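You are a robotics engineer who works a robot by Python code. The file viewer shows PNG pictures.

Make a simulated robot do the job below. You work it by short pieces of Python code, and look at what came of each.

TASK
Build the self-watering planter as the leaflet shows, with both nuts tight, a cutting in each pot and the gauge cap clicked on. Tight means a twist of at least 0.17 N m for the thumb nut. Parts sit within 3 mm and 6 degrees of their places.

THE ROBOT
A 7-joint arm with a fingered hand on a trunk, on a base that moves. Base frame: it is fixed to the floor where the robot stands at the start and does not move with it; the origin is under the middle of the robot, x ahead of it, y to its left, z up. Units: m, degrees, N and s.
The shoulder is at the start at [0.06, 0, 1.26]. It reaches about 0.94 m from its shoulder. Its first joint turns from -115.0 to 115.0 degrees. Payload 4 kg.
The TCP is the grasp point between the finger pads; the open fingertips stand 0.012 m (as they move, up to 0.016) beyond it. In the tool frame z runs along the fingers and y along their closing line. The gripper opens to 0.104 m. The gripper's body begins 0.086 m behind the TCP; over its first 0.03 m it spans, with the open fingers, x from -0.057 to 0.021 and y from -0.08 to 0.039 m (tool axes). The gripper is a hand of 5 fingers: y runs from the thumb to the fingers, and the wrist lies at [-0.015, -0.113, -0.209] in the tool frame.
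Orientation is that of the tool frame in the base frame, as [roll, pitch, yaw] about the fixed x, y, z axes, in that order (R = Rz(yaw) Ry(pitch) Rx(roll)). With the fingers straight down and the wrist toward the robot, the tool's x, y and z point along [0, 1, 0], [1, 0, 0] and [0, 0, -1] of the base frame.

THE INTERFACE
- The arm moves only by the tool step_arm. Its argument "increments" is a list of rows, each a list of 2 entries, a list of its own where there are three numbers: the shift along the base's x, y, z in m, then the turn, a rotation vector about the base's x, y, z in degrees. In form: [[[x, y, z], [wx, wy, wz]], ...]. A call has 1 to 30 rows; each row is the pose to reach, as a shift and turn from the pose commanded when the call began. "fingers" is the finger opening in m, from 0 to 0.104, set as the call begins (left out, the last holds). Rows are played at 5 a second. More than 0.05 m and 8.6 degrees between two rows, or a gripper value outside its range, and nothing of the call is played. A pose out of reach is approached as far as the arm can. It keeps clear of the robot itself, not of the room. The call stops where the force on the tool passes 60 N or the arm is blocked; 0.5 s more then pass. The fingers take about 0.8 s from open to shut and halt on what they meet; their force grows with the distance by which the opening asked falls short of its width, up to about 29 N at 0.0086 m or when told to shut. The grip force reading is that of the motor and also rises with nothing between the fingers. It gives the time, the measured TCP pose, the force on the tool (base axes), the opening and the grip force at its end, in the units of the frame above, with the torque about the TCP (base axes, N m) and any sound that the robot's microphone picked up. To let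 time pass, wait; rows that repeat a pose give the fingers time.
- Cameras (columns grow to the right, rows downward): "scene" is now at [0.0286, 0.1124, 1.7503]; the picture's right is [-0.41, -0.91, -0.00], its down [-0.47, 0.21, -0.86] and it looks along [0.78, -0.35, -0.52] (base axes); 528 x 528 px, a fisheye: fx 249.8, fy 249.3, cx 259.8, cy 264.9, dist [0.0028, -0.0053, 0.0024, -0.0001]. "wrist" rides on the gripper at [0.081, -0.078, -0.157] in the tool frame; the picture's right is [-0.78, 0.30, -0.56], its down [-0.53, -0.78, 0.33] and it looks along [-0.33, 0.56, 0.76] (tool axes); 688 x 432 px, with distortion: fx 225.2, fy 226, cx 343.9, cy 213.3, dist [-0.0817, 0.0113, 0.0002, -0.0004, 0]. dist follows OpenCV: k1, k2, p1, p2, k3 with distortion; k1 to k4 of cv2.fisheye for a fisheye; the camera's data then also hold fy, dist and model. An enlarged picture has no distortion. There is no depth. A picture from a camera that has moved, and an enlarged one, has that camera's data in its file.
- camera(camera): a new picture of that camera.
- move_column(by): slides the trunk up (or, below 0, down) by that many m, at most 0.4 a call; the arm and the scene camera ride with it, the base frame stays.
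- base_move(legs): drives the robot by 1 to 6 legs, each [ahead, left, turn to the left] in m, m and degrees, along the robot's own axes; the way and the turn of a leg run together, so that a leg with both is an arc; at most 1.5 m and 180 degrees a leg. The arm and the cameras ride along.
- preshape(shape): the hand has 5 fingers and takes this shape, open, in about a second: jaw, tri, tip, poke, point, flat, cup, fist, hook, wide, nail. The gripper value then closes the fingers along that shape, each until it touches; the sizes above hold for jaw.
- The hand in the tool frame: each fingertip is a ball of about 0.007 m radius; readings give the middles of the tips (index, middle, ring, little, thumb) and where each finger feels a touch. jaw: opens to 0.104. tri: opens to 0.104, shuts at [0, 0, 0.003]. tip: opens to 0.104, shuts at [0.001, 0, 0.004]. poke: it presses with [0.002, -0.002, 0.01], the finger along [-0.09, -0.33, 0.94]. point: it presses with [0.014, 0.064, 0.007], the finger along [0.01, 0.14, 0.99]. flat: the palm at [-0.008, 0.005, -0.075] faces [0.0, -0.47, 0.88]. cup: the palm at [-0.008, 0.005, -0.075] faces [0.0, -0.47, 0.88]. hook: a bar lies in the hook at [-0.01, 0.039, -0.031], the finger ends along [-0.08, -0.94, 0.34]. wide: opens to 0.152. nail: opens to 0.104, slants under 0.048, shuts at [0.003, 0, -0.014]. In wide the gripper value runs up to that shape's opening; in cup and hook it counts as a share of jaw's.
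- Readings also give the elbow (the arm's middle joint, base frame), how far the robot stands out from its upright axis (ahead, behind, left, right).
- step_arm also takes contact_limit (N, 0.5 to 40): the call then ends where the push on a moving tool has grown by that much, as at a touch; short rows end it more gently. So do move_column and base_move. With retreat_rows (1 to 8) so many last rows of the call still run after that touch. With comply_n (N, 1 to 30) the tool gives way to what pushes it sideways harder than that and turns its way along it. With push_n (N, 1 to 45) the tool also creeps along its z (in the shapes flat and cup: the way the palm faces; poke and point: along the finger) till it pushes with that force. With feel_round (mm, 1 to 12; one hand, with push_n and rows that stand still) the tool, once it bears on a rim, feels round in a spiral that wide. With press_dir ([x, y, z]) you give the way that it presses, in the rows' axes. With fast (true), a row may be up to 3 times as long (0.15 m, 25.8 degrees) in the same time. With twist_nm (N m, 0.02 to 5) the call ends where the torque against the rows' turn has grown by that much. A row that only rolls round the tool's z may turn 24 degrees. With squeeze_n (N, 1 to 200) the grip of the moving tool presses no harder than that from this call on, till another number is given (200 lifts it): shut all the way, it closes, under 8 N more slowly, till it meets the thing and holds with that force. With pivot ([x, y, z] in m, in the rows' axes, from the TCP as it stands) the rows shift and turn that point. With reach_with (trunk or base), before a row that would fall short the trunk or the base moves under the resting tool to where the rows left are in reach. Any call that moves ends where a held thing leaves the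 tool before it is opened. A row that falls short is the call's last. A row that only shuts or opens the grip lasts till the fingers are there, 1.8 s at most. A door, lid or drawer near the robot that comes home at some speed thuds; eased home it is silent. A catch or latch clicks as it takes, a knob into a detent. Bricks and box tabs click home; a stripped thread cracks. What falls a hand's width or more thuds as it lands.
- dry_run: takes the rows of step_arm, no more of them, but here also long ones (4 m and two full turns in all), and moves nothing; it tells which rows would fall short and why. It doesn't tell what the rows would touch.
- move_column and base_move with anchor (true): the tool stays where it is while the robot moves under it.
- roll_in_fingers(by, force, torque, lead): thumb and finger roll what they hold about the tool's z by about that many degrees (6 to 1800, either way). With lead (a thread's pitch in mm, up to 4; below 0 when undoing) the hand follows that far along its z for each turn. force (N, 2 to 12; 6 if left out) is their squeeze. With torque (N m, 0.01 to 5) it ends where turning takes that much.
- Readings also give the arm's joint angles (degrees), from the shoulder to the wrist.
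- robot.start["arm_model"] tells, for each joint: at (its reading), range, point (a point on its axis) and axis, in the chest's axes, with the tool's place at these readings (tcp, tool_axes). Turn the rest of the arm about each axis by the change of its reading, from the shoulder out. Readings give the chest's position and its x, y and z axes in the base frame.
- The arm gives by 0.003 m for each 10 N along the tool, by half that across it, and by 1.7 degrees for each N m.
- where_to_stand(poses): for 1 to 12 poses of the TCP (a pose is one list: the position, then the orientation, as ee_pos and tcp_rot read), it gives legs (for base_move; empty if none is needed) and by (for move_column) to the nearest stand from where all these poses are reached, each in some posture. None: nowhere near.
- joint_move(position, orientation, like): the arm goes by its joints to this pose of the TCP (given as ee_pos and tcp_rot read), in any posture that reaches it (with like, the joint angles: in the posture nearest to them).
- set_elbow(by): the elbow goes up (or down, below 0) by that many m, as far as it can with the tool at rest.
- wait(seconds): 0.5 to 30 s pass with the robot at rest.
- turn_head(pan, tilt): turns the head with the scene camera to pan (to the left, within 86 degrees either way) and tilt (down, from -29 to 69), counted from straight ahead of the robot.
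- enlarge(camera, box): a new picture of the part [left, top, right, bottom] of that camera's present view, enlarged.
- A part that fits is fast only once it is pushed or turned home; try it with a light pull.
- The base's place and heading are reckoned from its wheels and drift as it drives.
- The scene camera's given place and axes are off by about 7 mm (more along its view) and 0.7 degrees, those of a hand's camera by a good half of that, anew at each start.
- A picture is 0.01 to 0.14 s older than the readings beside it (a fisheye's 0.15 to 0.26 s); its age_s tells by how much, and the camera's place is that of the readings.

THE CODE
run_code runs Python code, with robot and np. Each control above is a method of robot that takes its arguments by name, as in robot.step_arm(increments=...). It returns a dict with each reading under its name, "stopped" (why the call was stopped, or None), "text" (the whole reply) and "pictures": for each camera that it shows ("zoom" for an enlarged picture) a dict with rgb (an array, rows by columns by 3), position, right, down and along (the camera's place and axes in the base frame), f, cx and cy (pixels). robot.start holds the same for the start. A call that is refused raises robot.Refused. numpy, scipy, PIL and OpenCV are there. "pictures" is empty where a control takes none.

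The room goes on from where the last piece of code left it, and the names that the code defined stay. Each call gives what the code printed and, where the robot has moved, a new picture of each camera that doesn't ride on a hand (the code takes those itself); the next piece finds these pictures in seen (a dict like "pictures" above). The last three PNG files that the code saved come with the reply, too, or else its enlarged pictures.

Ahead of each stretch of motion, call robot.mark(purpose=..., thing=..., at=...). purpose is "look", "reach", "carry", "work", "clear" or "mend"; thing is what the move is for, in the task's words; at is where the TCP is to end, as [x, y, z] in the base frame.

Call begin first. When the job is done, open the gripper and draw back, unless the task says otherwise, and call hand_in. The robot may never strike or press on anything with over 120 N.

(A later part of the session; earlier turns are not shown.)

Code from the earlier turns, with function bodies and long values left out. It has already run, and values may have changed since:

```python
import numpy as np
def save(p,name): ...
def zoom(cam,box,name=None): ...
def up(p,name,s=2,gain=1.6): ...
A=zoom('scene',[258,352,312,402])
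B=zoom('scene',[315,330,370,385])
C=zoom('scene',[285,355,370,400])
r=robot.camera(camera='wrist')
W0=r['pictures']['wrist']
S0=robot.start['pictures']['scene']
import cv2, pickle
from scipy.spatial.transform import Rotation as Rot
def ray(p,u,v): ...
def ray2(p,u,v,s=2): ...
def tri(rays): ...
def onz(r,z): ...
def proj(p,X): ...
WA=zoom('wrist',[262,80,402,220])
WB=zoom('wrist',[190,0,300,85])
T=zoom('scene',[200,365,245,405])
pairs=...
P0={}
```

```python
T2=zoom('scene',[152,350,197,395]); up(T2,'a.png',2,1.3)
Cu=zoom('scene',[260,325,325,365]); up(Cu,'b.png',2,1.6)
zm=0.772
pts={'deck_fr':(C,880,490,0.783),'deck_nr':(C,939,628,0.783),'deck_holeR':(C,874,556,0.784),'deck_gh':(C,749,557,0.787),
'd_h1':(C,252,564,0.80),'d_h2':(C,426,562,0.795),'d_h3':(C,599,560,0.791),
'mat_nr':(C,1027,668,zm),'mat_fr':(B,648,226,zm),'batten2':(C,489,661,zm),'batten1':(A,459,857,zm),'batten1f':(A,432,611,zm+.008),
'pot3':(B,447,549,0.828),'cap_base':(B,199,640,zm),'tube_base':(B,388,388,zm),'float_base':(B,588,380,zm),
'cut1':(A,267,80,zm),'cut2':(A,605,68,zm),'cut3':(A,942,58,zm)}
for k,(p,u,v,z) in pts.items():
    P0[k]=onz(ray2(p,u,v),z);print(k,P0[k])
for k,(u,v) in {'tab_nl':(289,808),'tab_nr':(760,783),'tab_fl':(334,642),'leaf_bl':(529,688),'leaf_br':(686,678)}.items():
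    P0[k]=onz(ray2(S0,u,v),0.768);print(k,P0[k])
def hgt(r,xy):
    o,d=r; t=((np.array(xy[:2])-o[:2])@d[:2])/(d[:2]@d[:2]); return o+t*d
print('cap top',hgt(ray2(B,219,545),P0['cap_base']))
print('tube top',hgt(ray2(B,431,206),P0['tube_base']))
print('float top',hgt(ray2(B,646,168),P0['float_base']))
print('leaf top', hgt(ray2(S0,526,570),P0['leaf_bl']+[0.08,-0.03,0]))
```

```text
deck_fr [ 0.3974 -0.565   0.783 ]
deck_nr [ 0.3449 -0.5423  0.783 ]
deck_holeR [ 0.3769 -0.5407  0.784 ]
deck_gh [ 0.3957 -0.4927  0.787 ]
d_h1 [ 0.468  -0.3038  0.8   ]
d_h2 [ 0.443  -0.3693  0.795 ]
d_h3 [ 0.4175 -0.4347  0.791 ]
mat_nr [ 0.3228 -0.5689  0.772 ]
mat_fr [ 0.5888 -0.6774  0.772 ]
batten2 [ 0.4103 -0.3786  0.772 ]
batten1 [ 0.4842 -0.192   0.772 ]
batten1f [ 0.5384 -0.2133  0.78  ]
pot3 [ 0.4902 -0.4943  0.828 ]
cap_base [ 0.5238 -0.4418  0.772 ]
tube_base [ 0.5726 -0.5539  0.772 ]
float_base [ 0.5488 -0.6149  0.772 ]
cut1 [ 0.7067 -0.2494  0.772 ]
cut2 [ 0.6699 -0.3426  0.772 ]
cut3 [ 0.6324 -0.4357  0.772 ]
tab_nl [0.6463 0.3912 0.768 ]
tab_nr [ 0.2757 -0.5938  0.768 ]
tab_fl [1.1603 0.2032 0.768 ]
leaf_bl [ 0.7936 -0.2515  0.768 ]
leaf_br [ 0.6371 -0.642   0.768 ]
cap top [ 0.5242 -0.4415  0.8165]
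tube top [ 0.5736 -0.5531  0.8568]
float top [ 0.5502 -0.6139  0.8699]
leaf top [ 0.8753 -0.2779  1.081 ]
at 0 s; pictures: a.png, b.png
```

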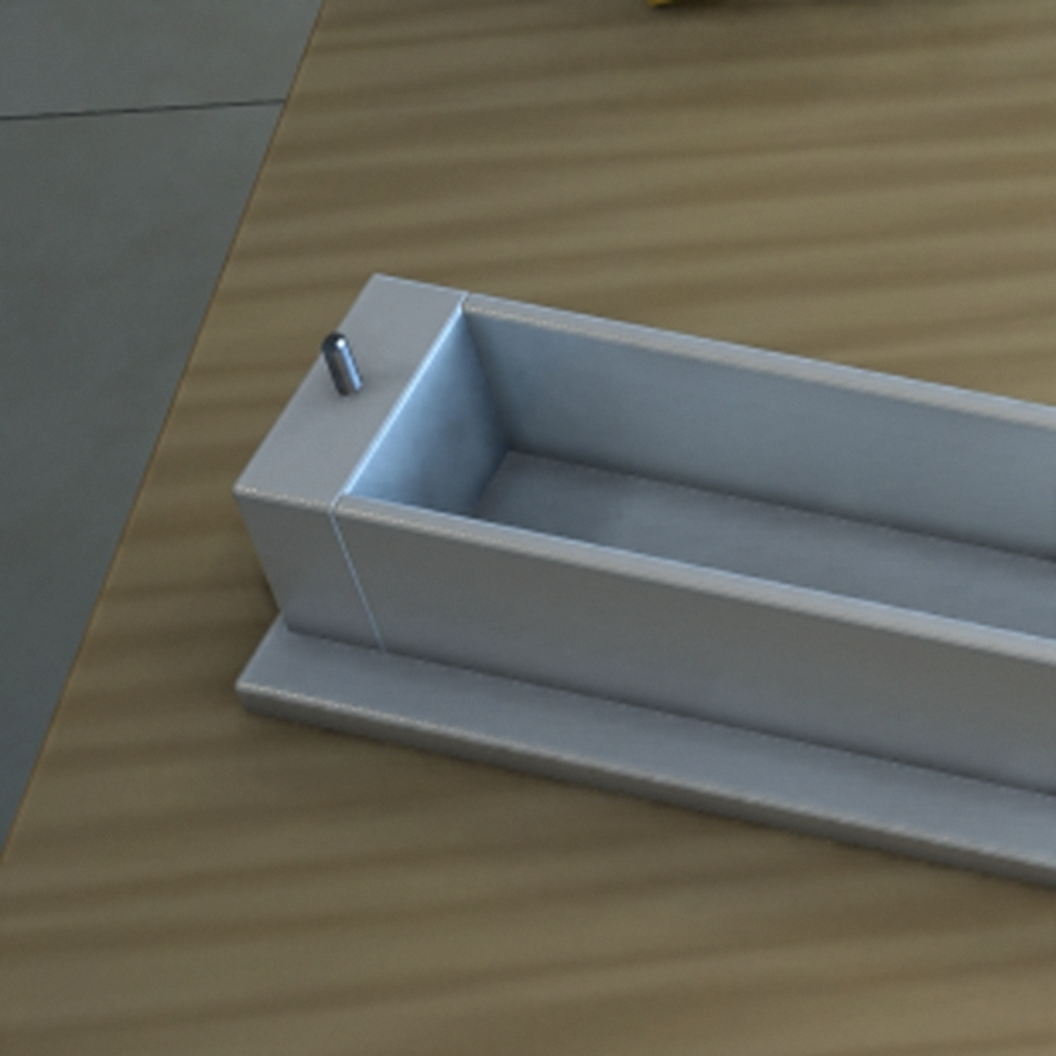

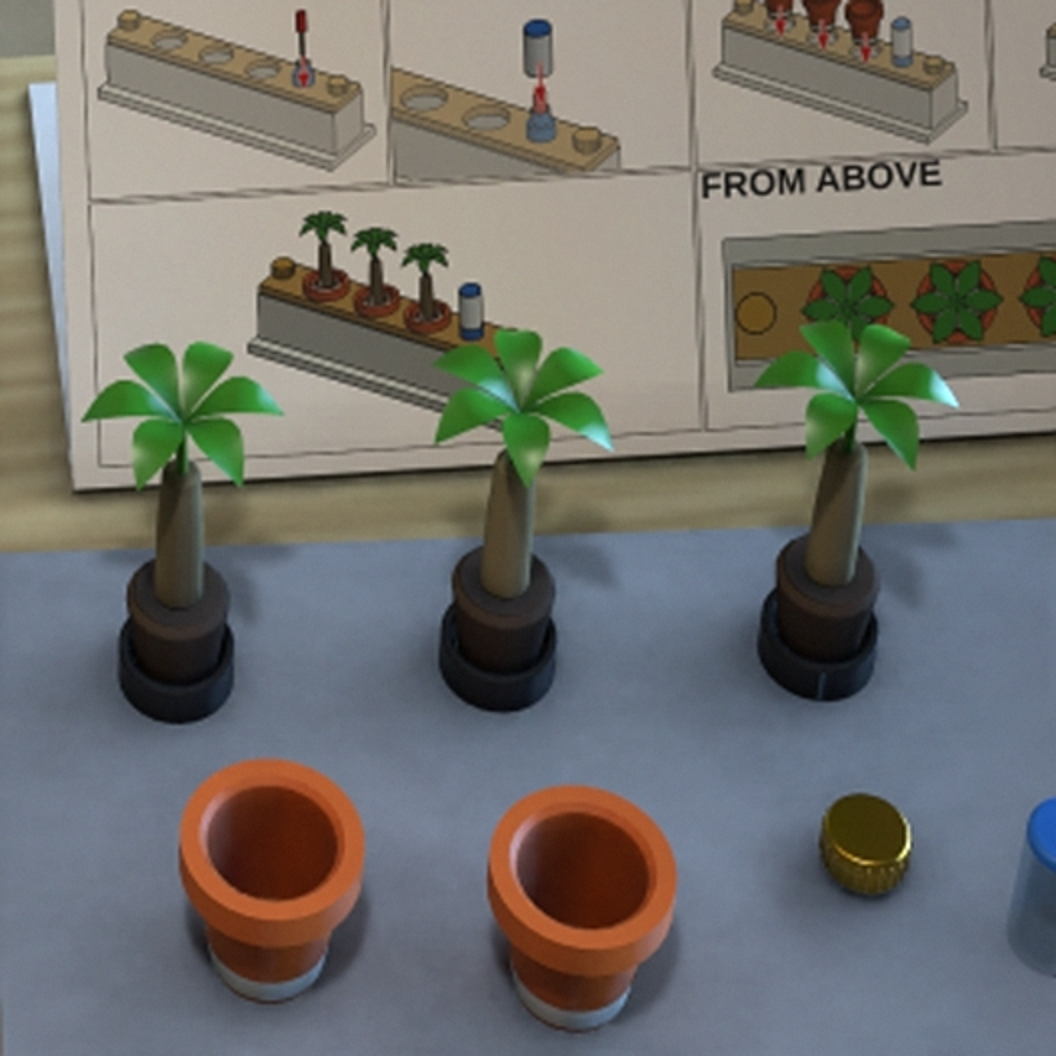

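```python
P0['studL']=onz(ray2(T2,335,340),0.847); print('studL',P0['studL'],np.linalg.norm(P0['studL']-P0['stud_top']))
d=P0['studL']-P0['stud_top']; print('trough dir',np.degrees(np.arctan2(d[1],d[0])))
d=P0['deck_hole']-P0['deck_holeR']; print('deck dir',np.degrees(np.arctan2(d[1],d[0])),np.linalg.norm(d))
AM=robot.start['arm_model']
q0=np.array(AM['at']);PT=np.array(AM['point']);AX=np.array(AM['axis']);RG=np.array(AM['range'])
def fk(q):
    R=np.eye(3);t=np.zeros(3);pts=[]
    for i in range(7):
        pts.append(R@PT[i]+t)
        Ri=Rot.from_rotvec(AX[i]/np.linalg.norm(AX[i])*np.radians(q[i]-q0[i])).as_matrix()
        t=R@(PT[i]-Ri@PT[i])+t;R=R@Ri
    return R@np.array(AM['tcp'])+t,R@np.array(AM['tool_axes']).T,np.array(pts)
def RZ(yaw): return Rot.from_euler('xyz',[180,0,yaw],degrees=True).as_matrix()
wr=np.array([-0.015,-0.113,-0.209])
tg={'deck':([.433,-.395,.79],68),'deck on':([.69,.13,.85],55),'nut1':([.518,-.15,.78],68),'nut2':([.56,-.398,.78],60),'studL':([.785,.26,.85],90),'studL55':([.785,.26,.85],55),'studR':([.606,.005,.85],70),'float':([.549,-.615,.86],55),'tube':([.573,-.554,.84],55),'cut1':([.707,-.25,.85],68),'cut3':([.632,-.436,.85],68),'h1':([.75,.21,.98],55)}
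for bx,by,h in [(0,0,1.26),(0.12,0,1.26),(0.12,0,1.16),(0.13,0.03,1.16)]:
    print(bx,by,h,{k:round(float(np.linalg.norm(np.array(p)+RZ(y)@wr-[bx+.06,by,h])),3) for k,(p,y) in tg.items()})
print(robot.where_to_stand(poses=[list(p)+[180,0,y] for p,y in tg.values()])['text'])
# window side
for nm,(u,v) in {'wall floor pt':(610,570)}.items(): print(nm,onz(ray2(S0,u,v),0))
print(onz(ray2(W0,470,840),0),onz(ray2(W0,610,650),0))
```

```text
studL [0.7857 0.2607 0.847 ] 0.31239067671490983
trough dir 54.970525469071355
deck dir 68.81955535155133 0.3125410131722337
0 0 1.26 {'deck': 0.521, 'deck on': 0.594, 'nut1': 0.457, 'nut2': 0.596, 'studL': 0.689, 'studL55': 0.726, 'studR': 0.48, 'float': 0.709, 'tube': 0.682, 'cut1': 0.614, 'cut3': 0.648, 'h1': 0.649}
0.12 0 1.26 {'deck': 0.472, 'deck on': 0.491, 'nut1': 0.374, 'nut2': 0.524, 'studL': 0.585, 'studL55': 0.626, 'studR': 0.375, 'float': 0.652, 'tube': 0.617, 'cut1': 0.513, 'cut3': 0.569, 'h1': 0.542}
0.12 0 1.16 {'deck': 0.425, 'deck on': 0.459, 'nut1': 0.31, 'nut2': 0.48, 'studL': 0.559, 'studL55': 0.601, 'studR': 0.332, 'float': 0.63, 'tube': 0.591, 'cut1': 0.483, 'cut3': 0.541, 'h1': 0.538}
0.13 0.03 1.16 {'deck': 0.448, 'deck on': 0.439, 'nut1': 0.316, 'nut2': 0.497, 'studL': 0.537, 'studL55': 0.578, 'studR': 0.321, 'float': 0.653, 'tube': 0.612, 'cut1': 0.489, 'cut3': 0.558, 'h1': 0.515}
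legs: [[0.15, -0.075, 0.0]]
by: -0.1
wall floor pt [ 2.032  -1.3718 -0.    ]
[-0.2039 -0.58    0.    ] [ 0.2387 -0.7244  0.    ]
at 0 s; pictures: scene
```

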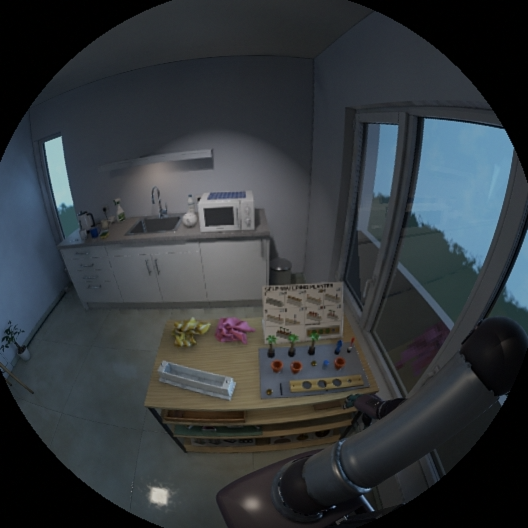

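```python
LOG=[]
def show(r,keys=('stopped','time_s','ee_pos','tcp_rot','contact_force','wrist_torque','grip_width','grip_force')):
    global last
    last=r; LOG.append({k:v for k,v in r.items() if k!='pictures'})
    print(r['text'])
robot.mark(purpose='reach',thing='deck',at=[0.30,-0.277,0.93])
r=robot.base_move(legs=[[0.11,0,0]]); show(r)
r=robot.move_column(by=-0.08); show(r)
```

```text
time_s: 1.6
ee_pos: [0.2975, -0.2766, 1.0098]
tcp_rot: [180.0, -0.1, 90.1]
contact_force: [0.5, -0.5, -0.4]
wrist_torque: [0.0, 0.0, 0.01]
grip_width: 0.1038
grip_force: 0.1
shape: jaw
fingertips: [[0.0057, 0.0583, 0.0032], [-0.0117, 0.0587, 0.0035], [-0.0274, 0.0594, -0.0002], [-0.0428, 0.0571, -0.0192], [0.0001, -0.0586, 0.0015]]
joint angles: [101.9, 33.9, 16.3, 130.3, -117.0, -31.7, 32.9]
elbow: [0.1275, -0.1925, 1.5511]
trunk travel left (down, up): [-0.84, 0.15]
robot x, y, heading: [0.1081, 0.0011, -0.1]
stands out: [0.276, 0.276, 0.276, 0.348]
chest position: [0.1096, -0.0009, 1.2604]
chest axes: [[1.0, -0.001, -0.0002], [0.001, 1.0, 0.0006], [0.0002, -0.0006, 1.0]]
head pan, tilt: [-23.9, 31.1]
time_s: 3.2
ee_pos: [0.2978, -0.2768, 0.9323]
tcp_rot: [180.0, 0.0, 90.1]
contact_force: [0.5, 0.2, 0.4]
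wrist_torque: [0.0, 0.03, 0.03]
grip_width: 0.1038
grip_force: 0.1
shape: jaw
fingertips: [[0.0057, 0.0583, 0.0032], [-0.0117, 0.0587, 0.0035], [-0.0274, 0.0594, -0.0002], [-0.0428, 0.0571, -0.0192], [0.0001, -0.0586, 0.0015]]
joint angles: [101.7, 34.1, 16.2, 130.3, -116.7, -31.7, 32.6]
elbow: [0.1276, -0.192, 1.4734]
trunk travel left (down, up): [-0.76, 0.23]
robot x, y, heading: [0.1083, 0.0011, -0.1]
stands out: [0.276, 0.276, 0.276, 0.348]
chest position: [0.1099, -0.0012, 1.1812]
chest axes: [[1.0, -0.0011, 0.0], [0.0011, 1.0, 0.0006], [0.0, -0.0006, 1.0]]
head pan, tilt: [-23.9, 31.1]
at 3 s; pictures: scene
```

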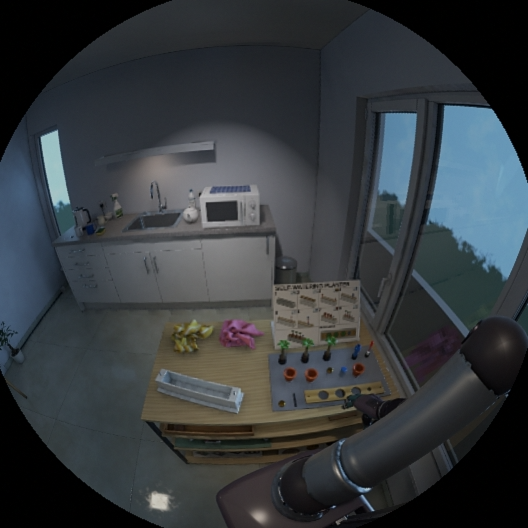

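```python
from PIL import ImageDraw
PICS={}
def full(cam):
    r=robot.camera(camera=cam); p=r['pictures'][cam]; p['cam']=cam; return p
def zat(cam,X,size,name,fp=None):
    """enlarged picture round the point X, about size m across"""
    fp=fp or full(cam)
    X=np.array(X,float); d=X-fp['position']; d/=np.linalg.norm(d)
    a=np.cross(d,fp['down']);a/=np.linalg.norm(a);b=np.cross(d,a)
    uv=proj(fp,np.array([X+s*size/2*e for s in(-1,1) for e in(a,b)]))
    H,W=fp['rgb'].shape[:2]
    box=[max(0,int(uv[:,0].min())),max(0,int(uv[:,1].min())),min(W,int(uv[:,0].max())+1),min(H,int(uv[:,1].max())+1)]
    p=zoom(cam,box); p['cam']=cam; p['tcp']=(np.array(last['ee_pos']),np.array(last['tcp_rot'])); p['t']=last['time_s']
    PICS[name]=p; return p
for n,p in dict(A=A,B=B,C=C,T=T,T2=T2,Cu=Cu).items(): p['cam']='scene';PICS[n]=p
for n,p in dict(WA=WA,WB=WB).items(): p['cam']='wrist';PICS[n]=p
S1=full('scene');W1=full('wrist')
zat('scene',P0['studL'],0.16,'s1_L',S1);zat('scene',P0['stud_top'],0.16,'s1_R',S1)
zat('scene',[.52,-.22,.78],0.2,'s1_a',S1);zat('scene',[.45,-.50,.79],0.22,'s1_b',S1);zat('scene',[.57,-.56,.81],0.2,'s1_c',S1);zat('scene',[.65,-.33,.82],0.27,'s1_d',S1)
up(W1,'a.png',2,1.3)
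up(zat('wrist',[.52,-.22,.78],0.2,'w1_a',W1),'b.png',2,1.3)
up(PICS['s1_b'],'c.png')
```

```text
at 3 s; pictures: a.png, b.png, c.png
```

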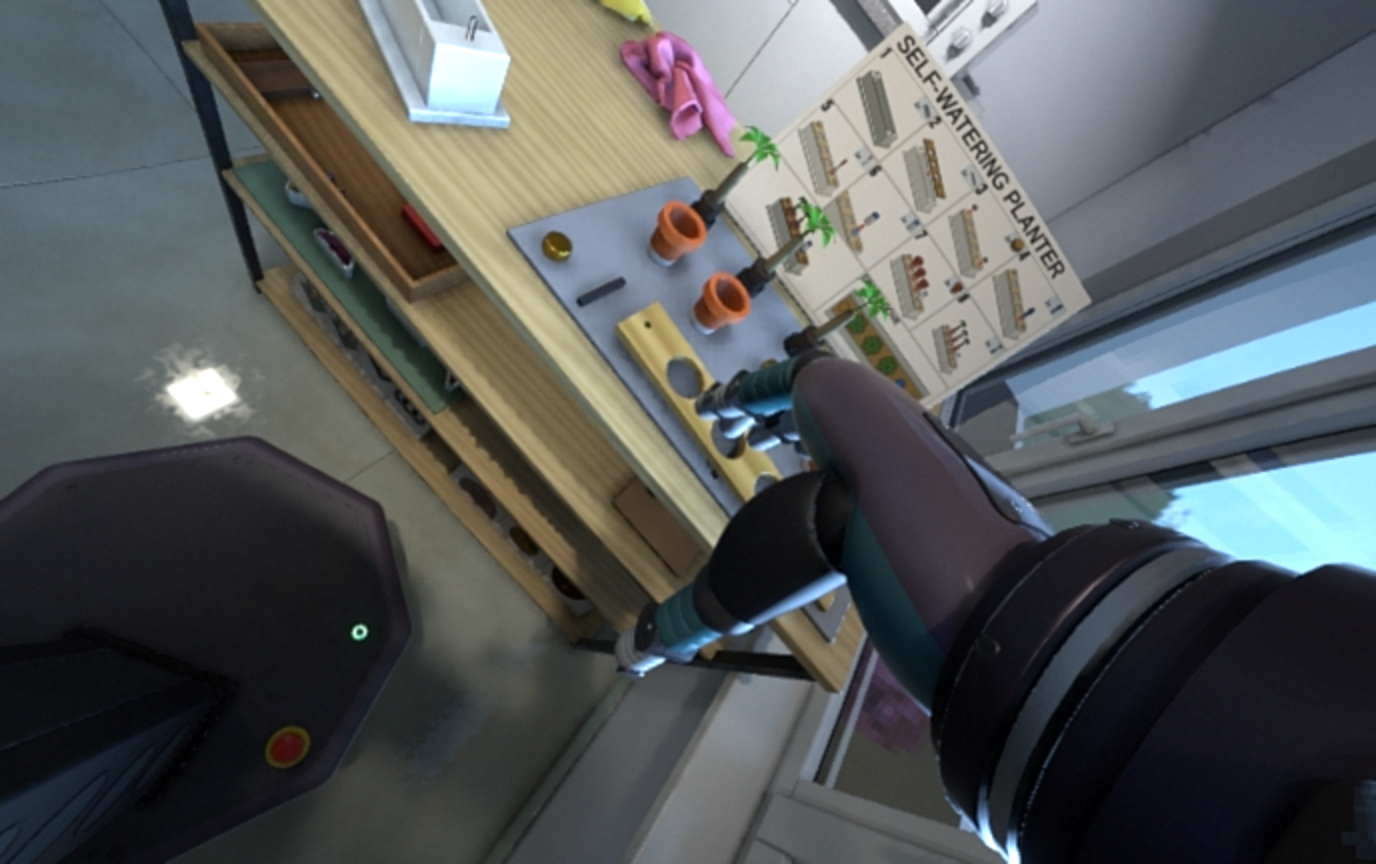

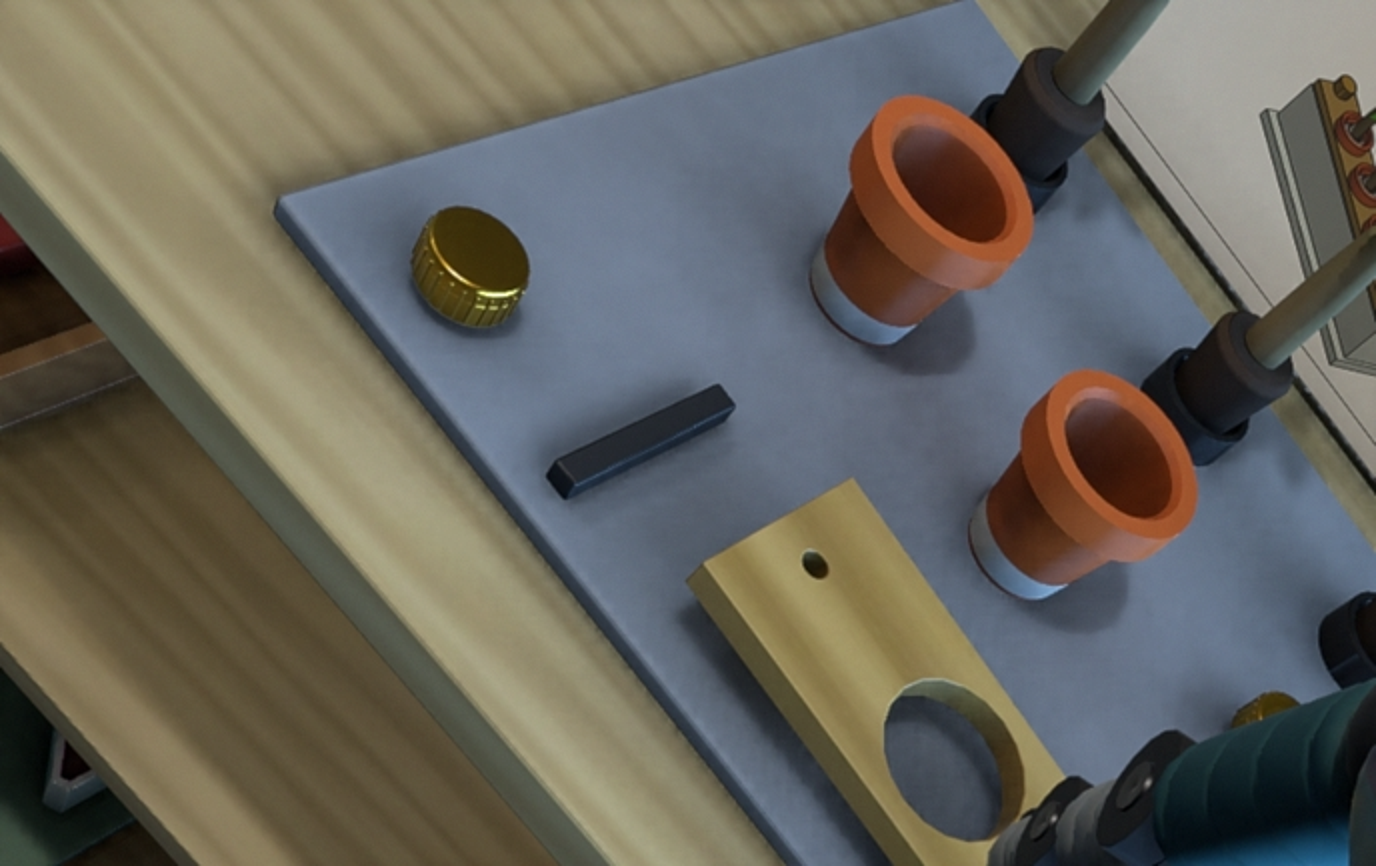

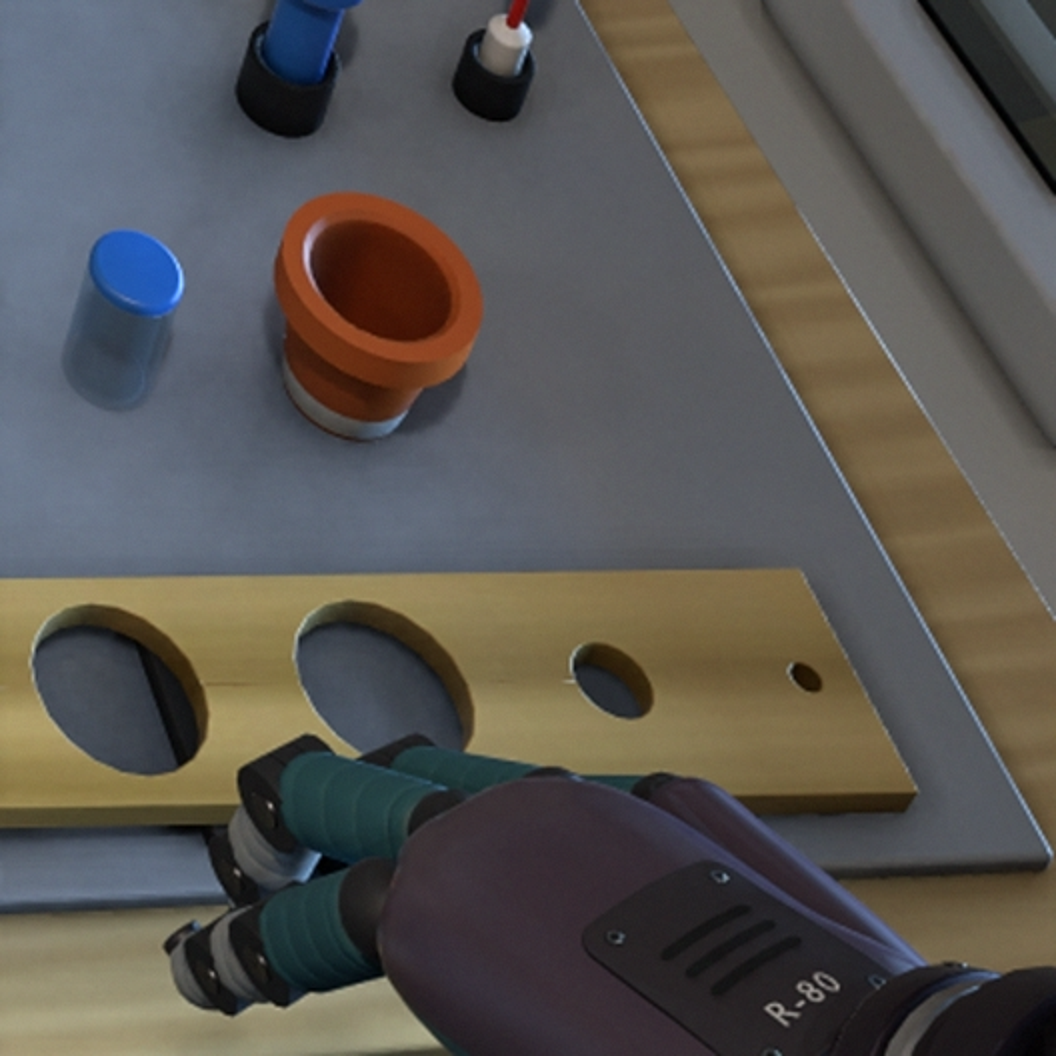

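```python
from scipy.interpolate import CubicSpline, PchipInterpolator
from scipy.spatial.transform import Slerp
def eul(e): return Rot.from_euler('xyz',e,degrees=True)
def pose(r=None):
    r=r or last; return np.array(r['ee_pos'],float),eul(r['tcp_rot'])
def ori(yaw,rx=0,ry=0):
    """fingers down at this yaw, then tilted about the tool's own x and y"""
    return eul([180,0,yaw])*Rot.from_rotvec(np.radians([rx,ry,0]))
CMD=list(pose())
def plan(way,R1=None,v=0.035,w=7.0,start=None,nmin=2,rspan=(0,1),blend=0.04):
    """smooth rows through corner points (corners rounded), eased at both ends"""
    p0,R0=start or CMD
    R1=R0 if R1 is None else R1
    P=[np.array(p0,float)]+[np.array(x,float) for x in way]
    pts=[P[0]]
    for i in range(1,len(P)-1):
        a,b,c=P[i-1],P[i],P[i+1]
        la,lc=np.linalg.norm(b-a),np.linalg.norm(c-b)
        ra=min(blend,la*(0.8 if i==1 else 0.5));rc=min(blend,lc*(0.8 if i==len(P)-2 else 0.5))
        s=b+(a-b)*ra/max(la,1e-9);e=b+(c-b)*rc/max(lc,1e-9)
        for t in np.linspace(0,1,12): pts.append((1-t)**2*s+2*t*(1-t)*b+t*t*e)
    pts.append(P[-1]);pts=np.array(pts)
    L=np.r_[0,np.cumsum(np.linalg.norm(np.diff(pts,axis=0),axis=1)+1e-12)]
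    rv=(R1*R0.inv()).as_rotvec(degrees=True)
    ang=np.linalg.norm(rv)/(rspan[1]-rspan[0])
    n=max(nmin,int(np.ceil(max(L[-1]/v,ang/w)*1.25)))
    n=min(n,30)
    tt=np.linspace(0,1,401);vel=np.minimum(1,np.minimum(tt,1-tt)/0.2+0.05);ss=np.r_[0,np.cumsum((vel[1:]+vel[:-1])/2)];ss/=ss[-1]
    rows=[]
    for k in range(1,n+1):
        s=np.interp(k/n,tt,ss)
        p=np.array([np.interp(s*L[-1],L,pts[:,j]) for j in range(3)])
        f=np.clip((s-rspan[0])/(rspan[1]-rspan[0]),0,1)
        rows.append([[float(x) for x in p-p0],[float(x) for x in rv*f]])
    return rows
def run(rows,**kw):
    global CMD
    r=robot.step_arm(increments=rows,**kw); show(r)
    if r['stopped'] or any(k in kw for k in('push_n','comply_n','feel_round')): CMD=list(pose(r))
    else: CMD=[CMD[0]+np.array(rows[-1][0]),Rot.from_rotvec(rows[-1][1],degrees=True)*CMD[1]]
    p,R=pose(r); print('cmd-meas',(CMD[0]-p)*1000,(CMD[1]*R.inv()).as_rotvec(degrees=True))
    return r
def go(way,R1=None,v=0.035,w=7.0,rspan=(0,1),blend=0.04,nmin=2,**kw): return run(plan(way,R1,v,w,rspan=rspan,blend=blend,nmin=nmin),**kw)
def dry(way,R1=None,**kw): print(robot.dry_run(increments=plan(way,R1,**kw))['text'])
Rd=ori(68.7,0,-3.3); print(Rd.as_matrix())
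dry([[.433,-.395,.865]],Rd)
print(robot.dry_run(increments=[[list(np.array([.433,-.395,.79])-CMD[0]),[0,0,-21]],[list(np.array([.50,-.25,.93])-CMD[0]),[0,0,-25]],[list(np.array([.696,.133,.90])-CMD[0]),[0,0,-35]],[list(np.array([.696,.133,.83])-CMD[0]),[0,0,-35]]])['text'])
```

```text
[[ 0.3626  0.9317 -0.0209]
 [ 0.9301 -0.3633 -0.0536]
 [-0.0576  0.     -0.9983]]
every row is in reach
fingertips at the last pose, as now bent (base frame): [[0.489, -0.41, 0.86], [0.484, -0.426, 0.86], [0.478, -0.442, 0.865], [0.471, -0.454, 0.885], [0.378, -0.372, 0.862]]
every row is in reach
fingertips at the last pose, as now bent (base frame): [[0.747, 0.106, 0.826], [0.738, 0.091, 0.824], [0.728, 0.077, 0.828], [0.718, 0.066, 0.847], [0.648, 0.168, 0.827]]
at 3 s; pictures: scene
```

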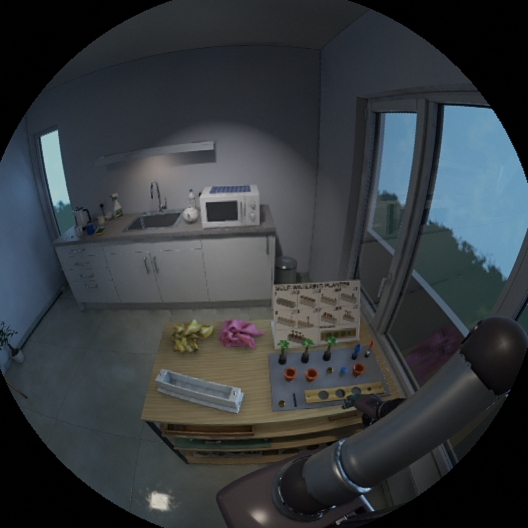

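```python
Rd=ori(68.7,0,3.3)
robot.mark(purpose='reach',thing='deck',at=[.433,-.395,.788])
go([[.432,-.394,.845]],Rd,fingers=0.078)
W2=full('wrist');up(W2,'a.png',2,1.3)
up(zat('wrist',[.50,-.23,.79],0.2,'w2_a',W2),'b.png',2,1.3)
up(zat('wrist',[.433,-.395,.80],0.13,'w2_b',W2),'c.png',2,1.3)
```

```text
time_s: 6.0
ee_pos: [0.4316, -0.3927, 0.844]
tcp_rot: [-179.7, -3.5, 68.6]
contact_force: [0.3, -0.3, -0.5]
wrist_torque: [0.01, 0.02, 0.0]
grip_width: 0.0786
grip_force: 0.2
shape: jaw
fingertips: [[0.0062, 0.0458, 0.0039], [-0.0099, 0.0459, 0.003], [-0.0267, 0.0466, 0.0012], [-0.0432, 0.0482, -0.0139], [0.0, -0.0471, 0.0035]]
joint angles: [83.3, 56.8, 17.8, 105.5, -86.3, -16.3, 35.6]
elbow: [0.2054, -0.2878, 1.3726]
joints allow a turn about the tool's z of: [0.0, 0.0]
trunk travel left (down, up): [-0.76, 0.23]
robot x, y, heading: [0.1083, 0.0011, -0.1]
stands out: [0.39, 0.276, 0.276, 0.463]
chest position: [0.1101, -0.0009, 1.1799]
chest axes: [[1.0, -0.001, -0.0005], [0.001, 1.0, 0.001], [0.0005, -0.001, 1.0]]
head pan, tilt: [-23.9, 31.1]
cmd-meas [ 0.4 -1.3  1. ] [-0.2953 -0.2061  0.0822]
at 6 s; pictures: scene, a.png, b.png, c.png
```

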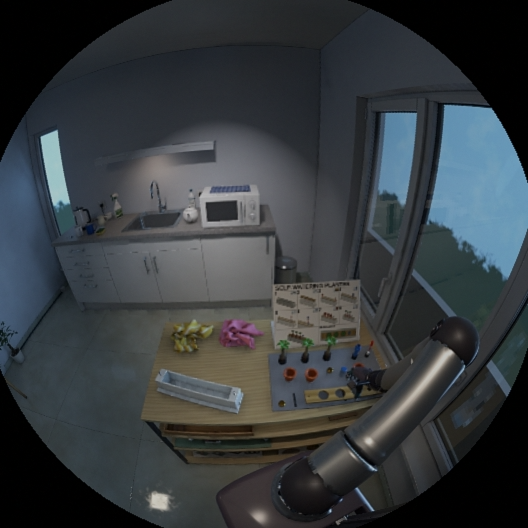

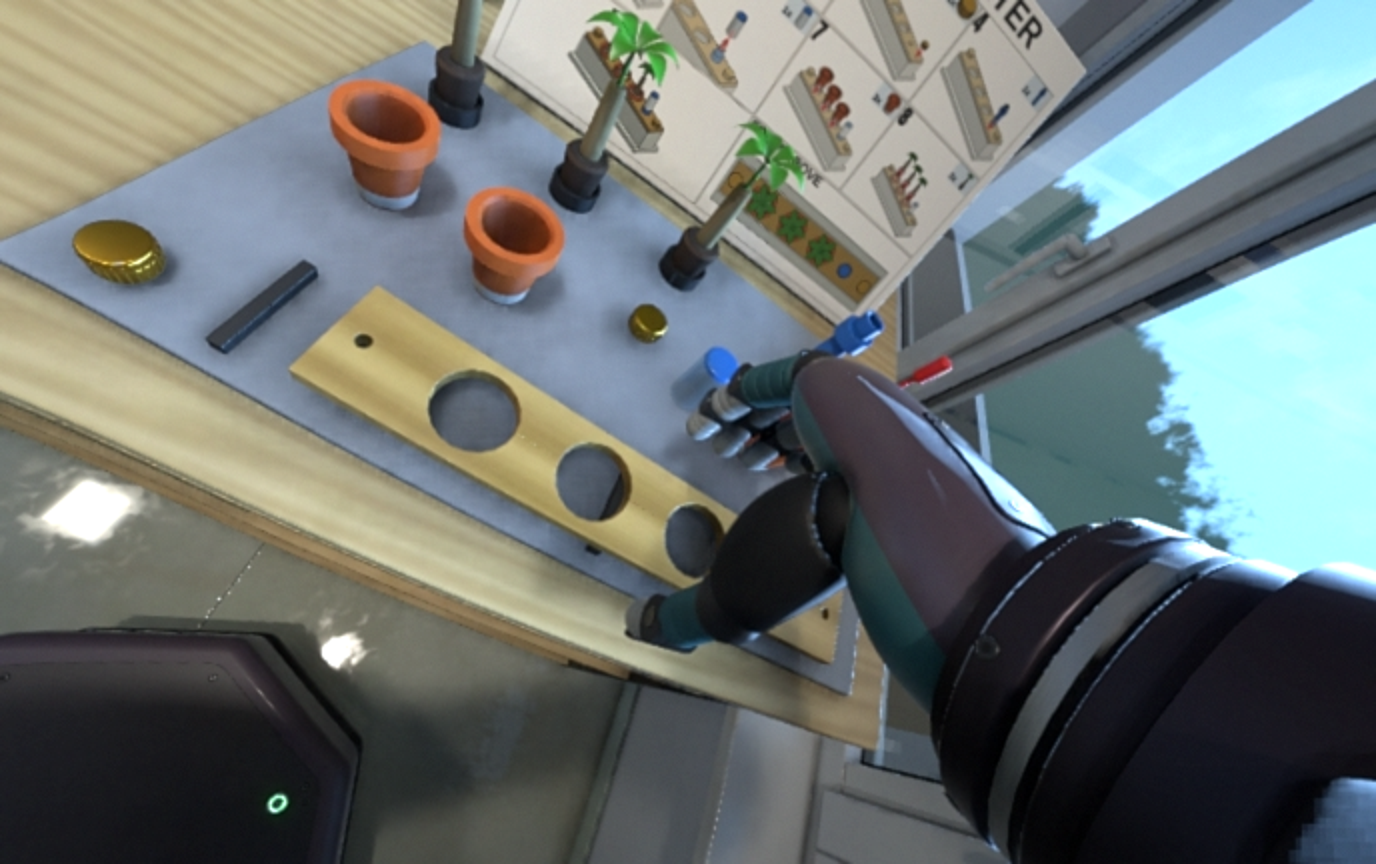

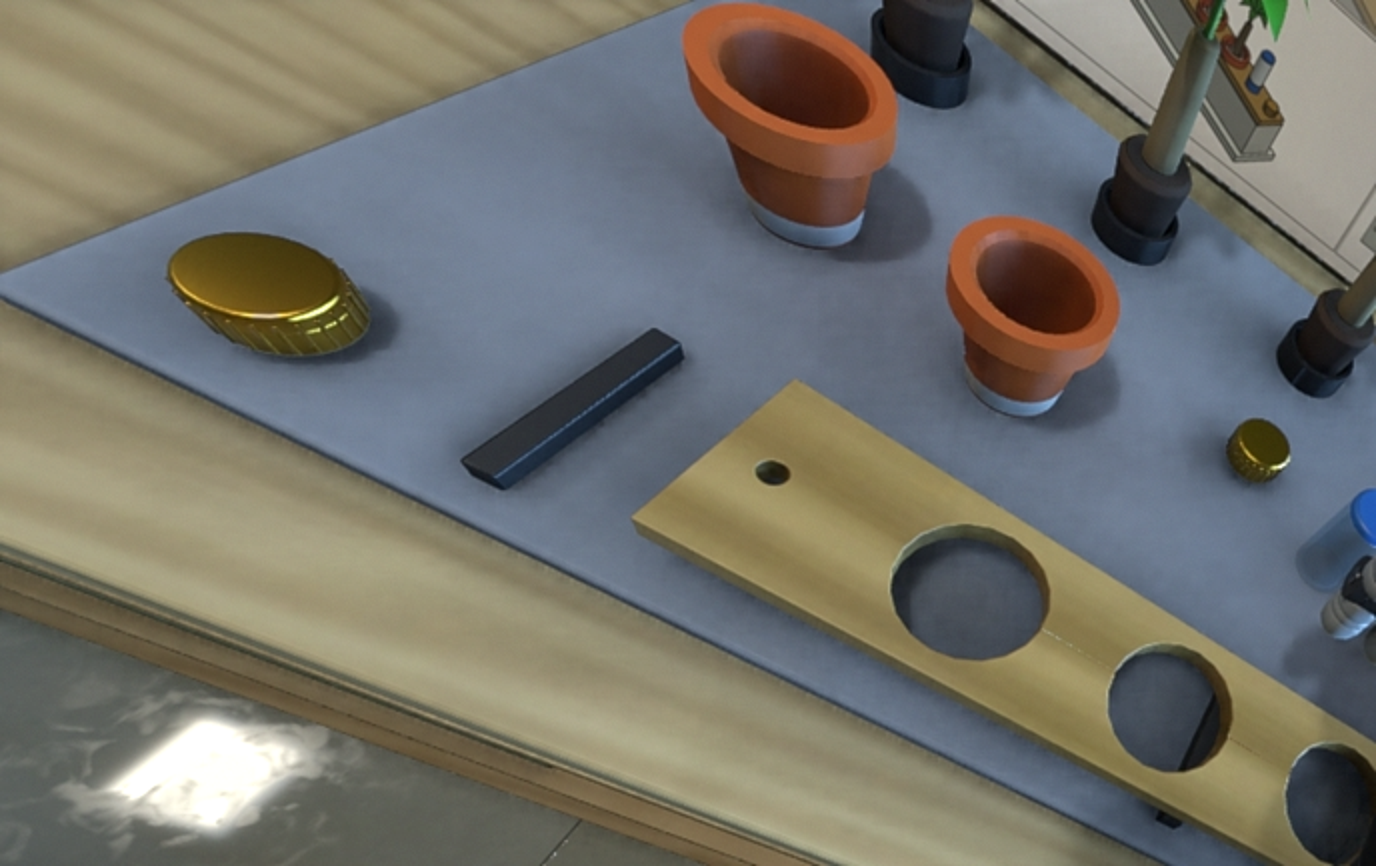

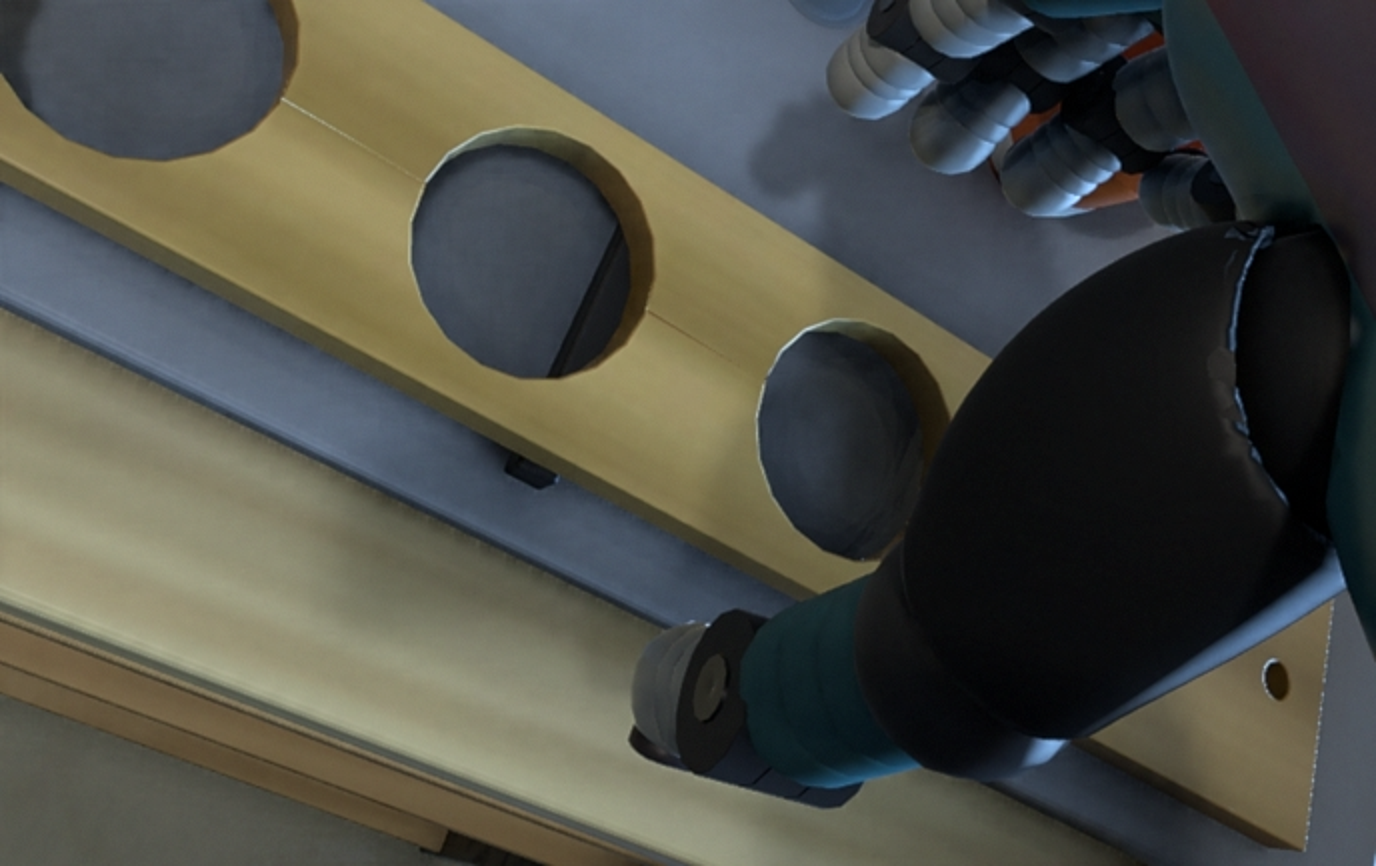

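```python
zat('wrist',[.63,-.435,.84],0.17,'w2_c',W2);zat('wrist',[.67,-.34,.84],0.17,'w2_d',W2);zat('wrist',[.54,-.42,.79],0.10,'w2_e',W2);zat('wrist',[.56,-.58,.86],0.12,'w2_f',W2)
zat('wrist',[.37,-.545,.785],0.09,'w2_g',W2);zat('wrist',[.49,-.25,.80],0.08,'w2_h',W2)
up(PICS['s1_a'],'a.png');up(PICS['s1_L'],'b.png',2,1.3);up(PICS['s1_R'],'c.png',2,1.3)
```

```text
at 6 s; pictures: a.png, b.png, c.png
```

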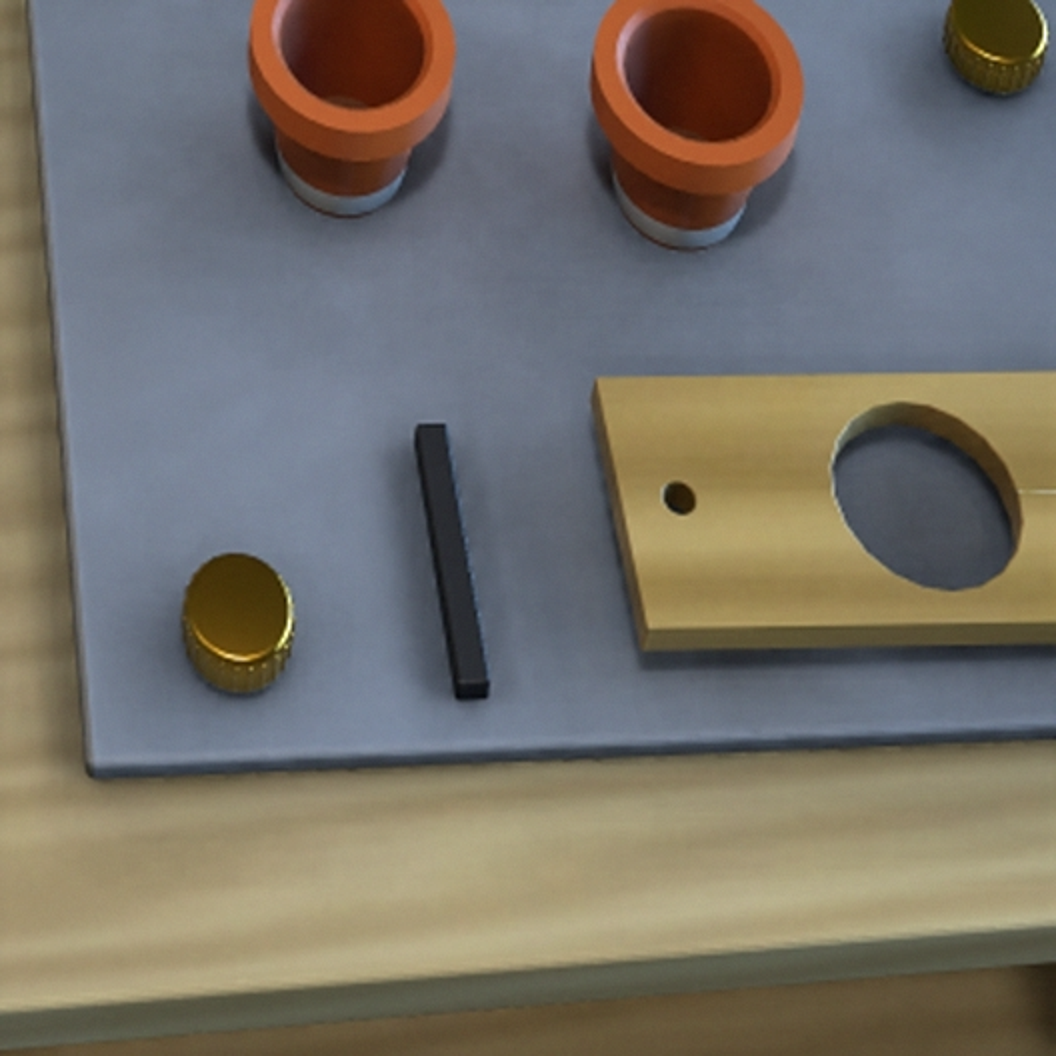

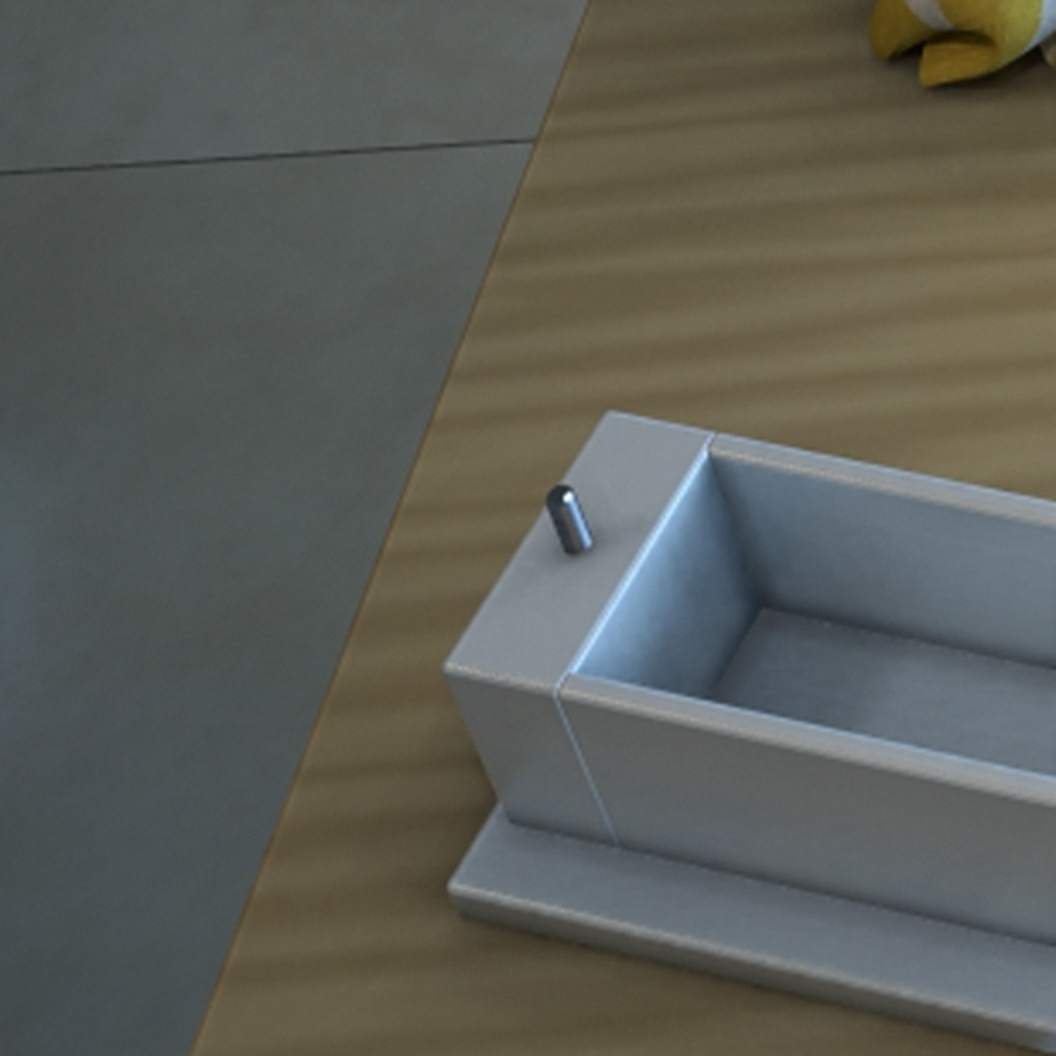

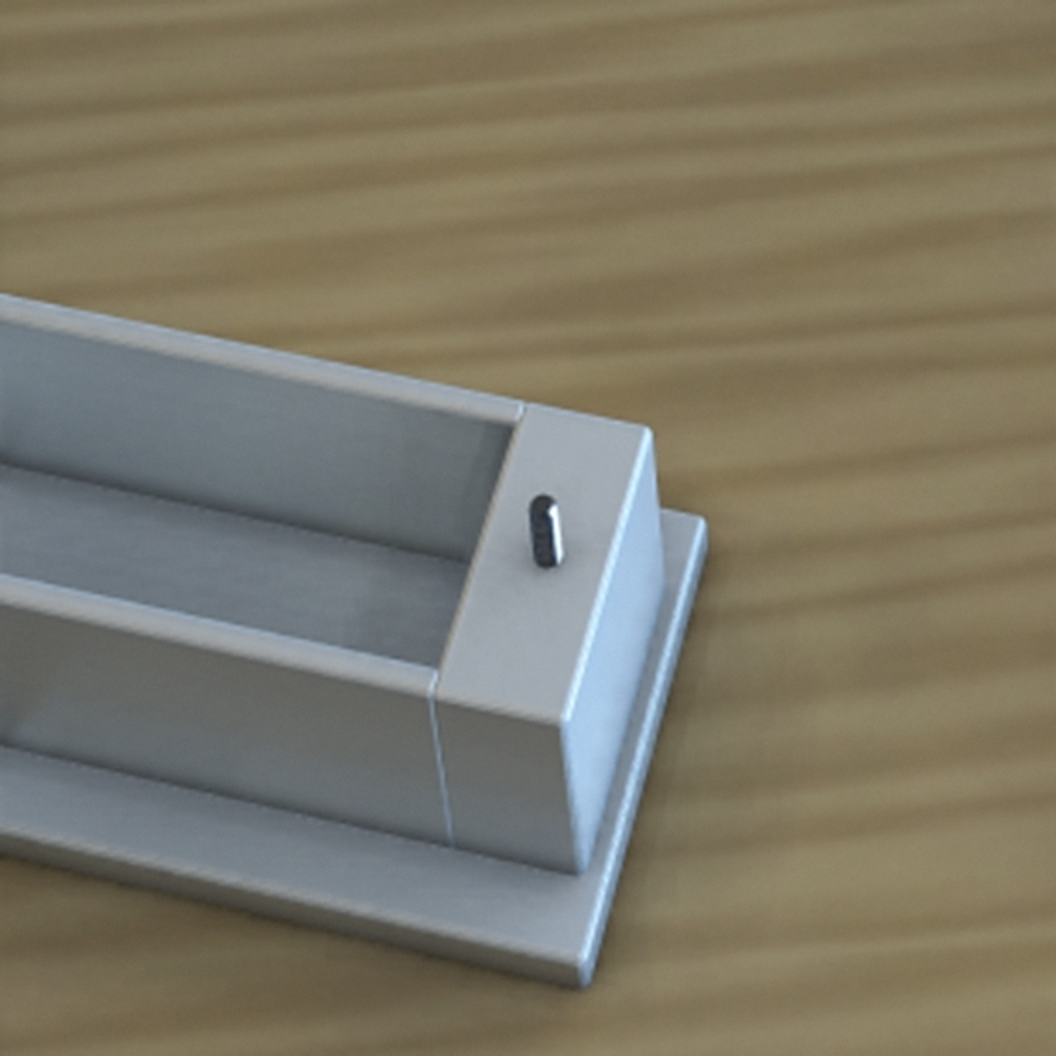

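```python
up(PICS['w2_g'],'a.png',2,1.3);up(PICS['w2_e'],'b.png',2,1.3);up(PICS['w2_c'],'c.png',2,1.3)
```

```text
at 6 s; pictures: a.png, b.png, c.png
```

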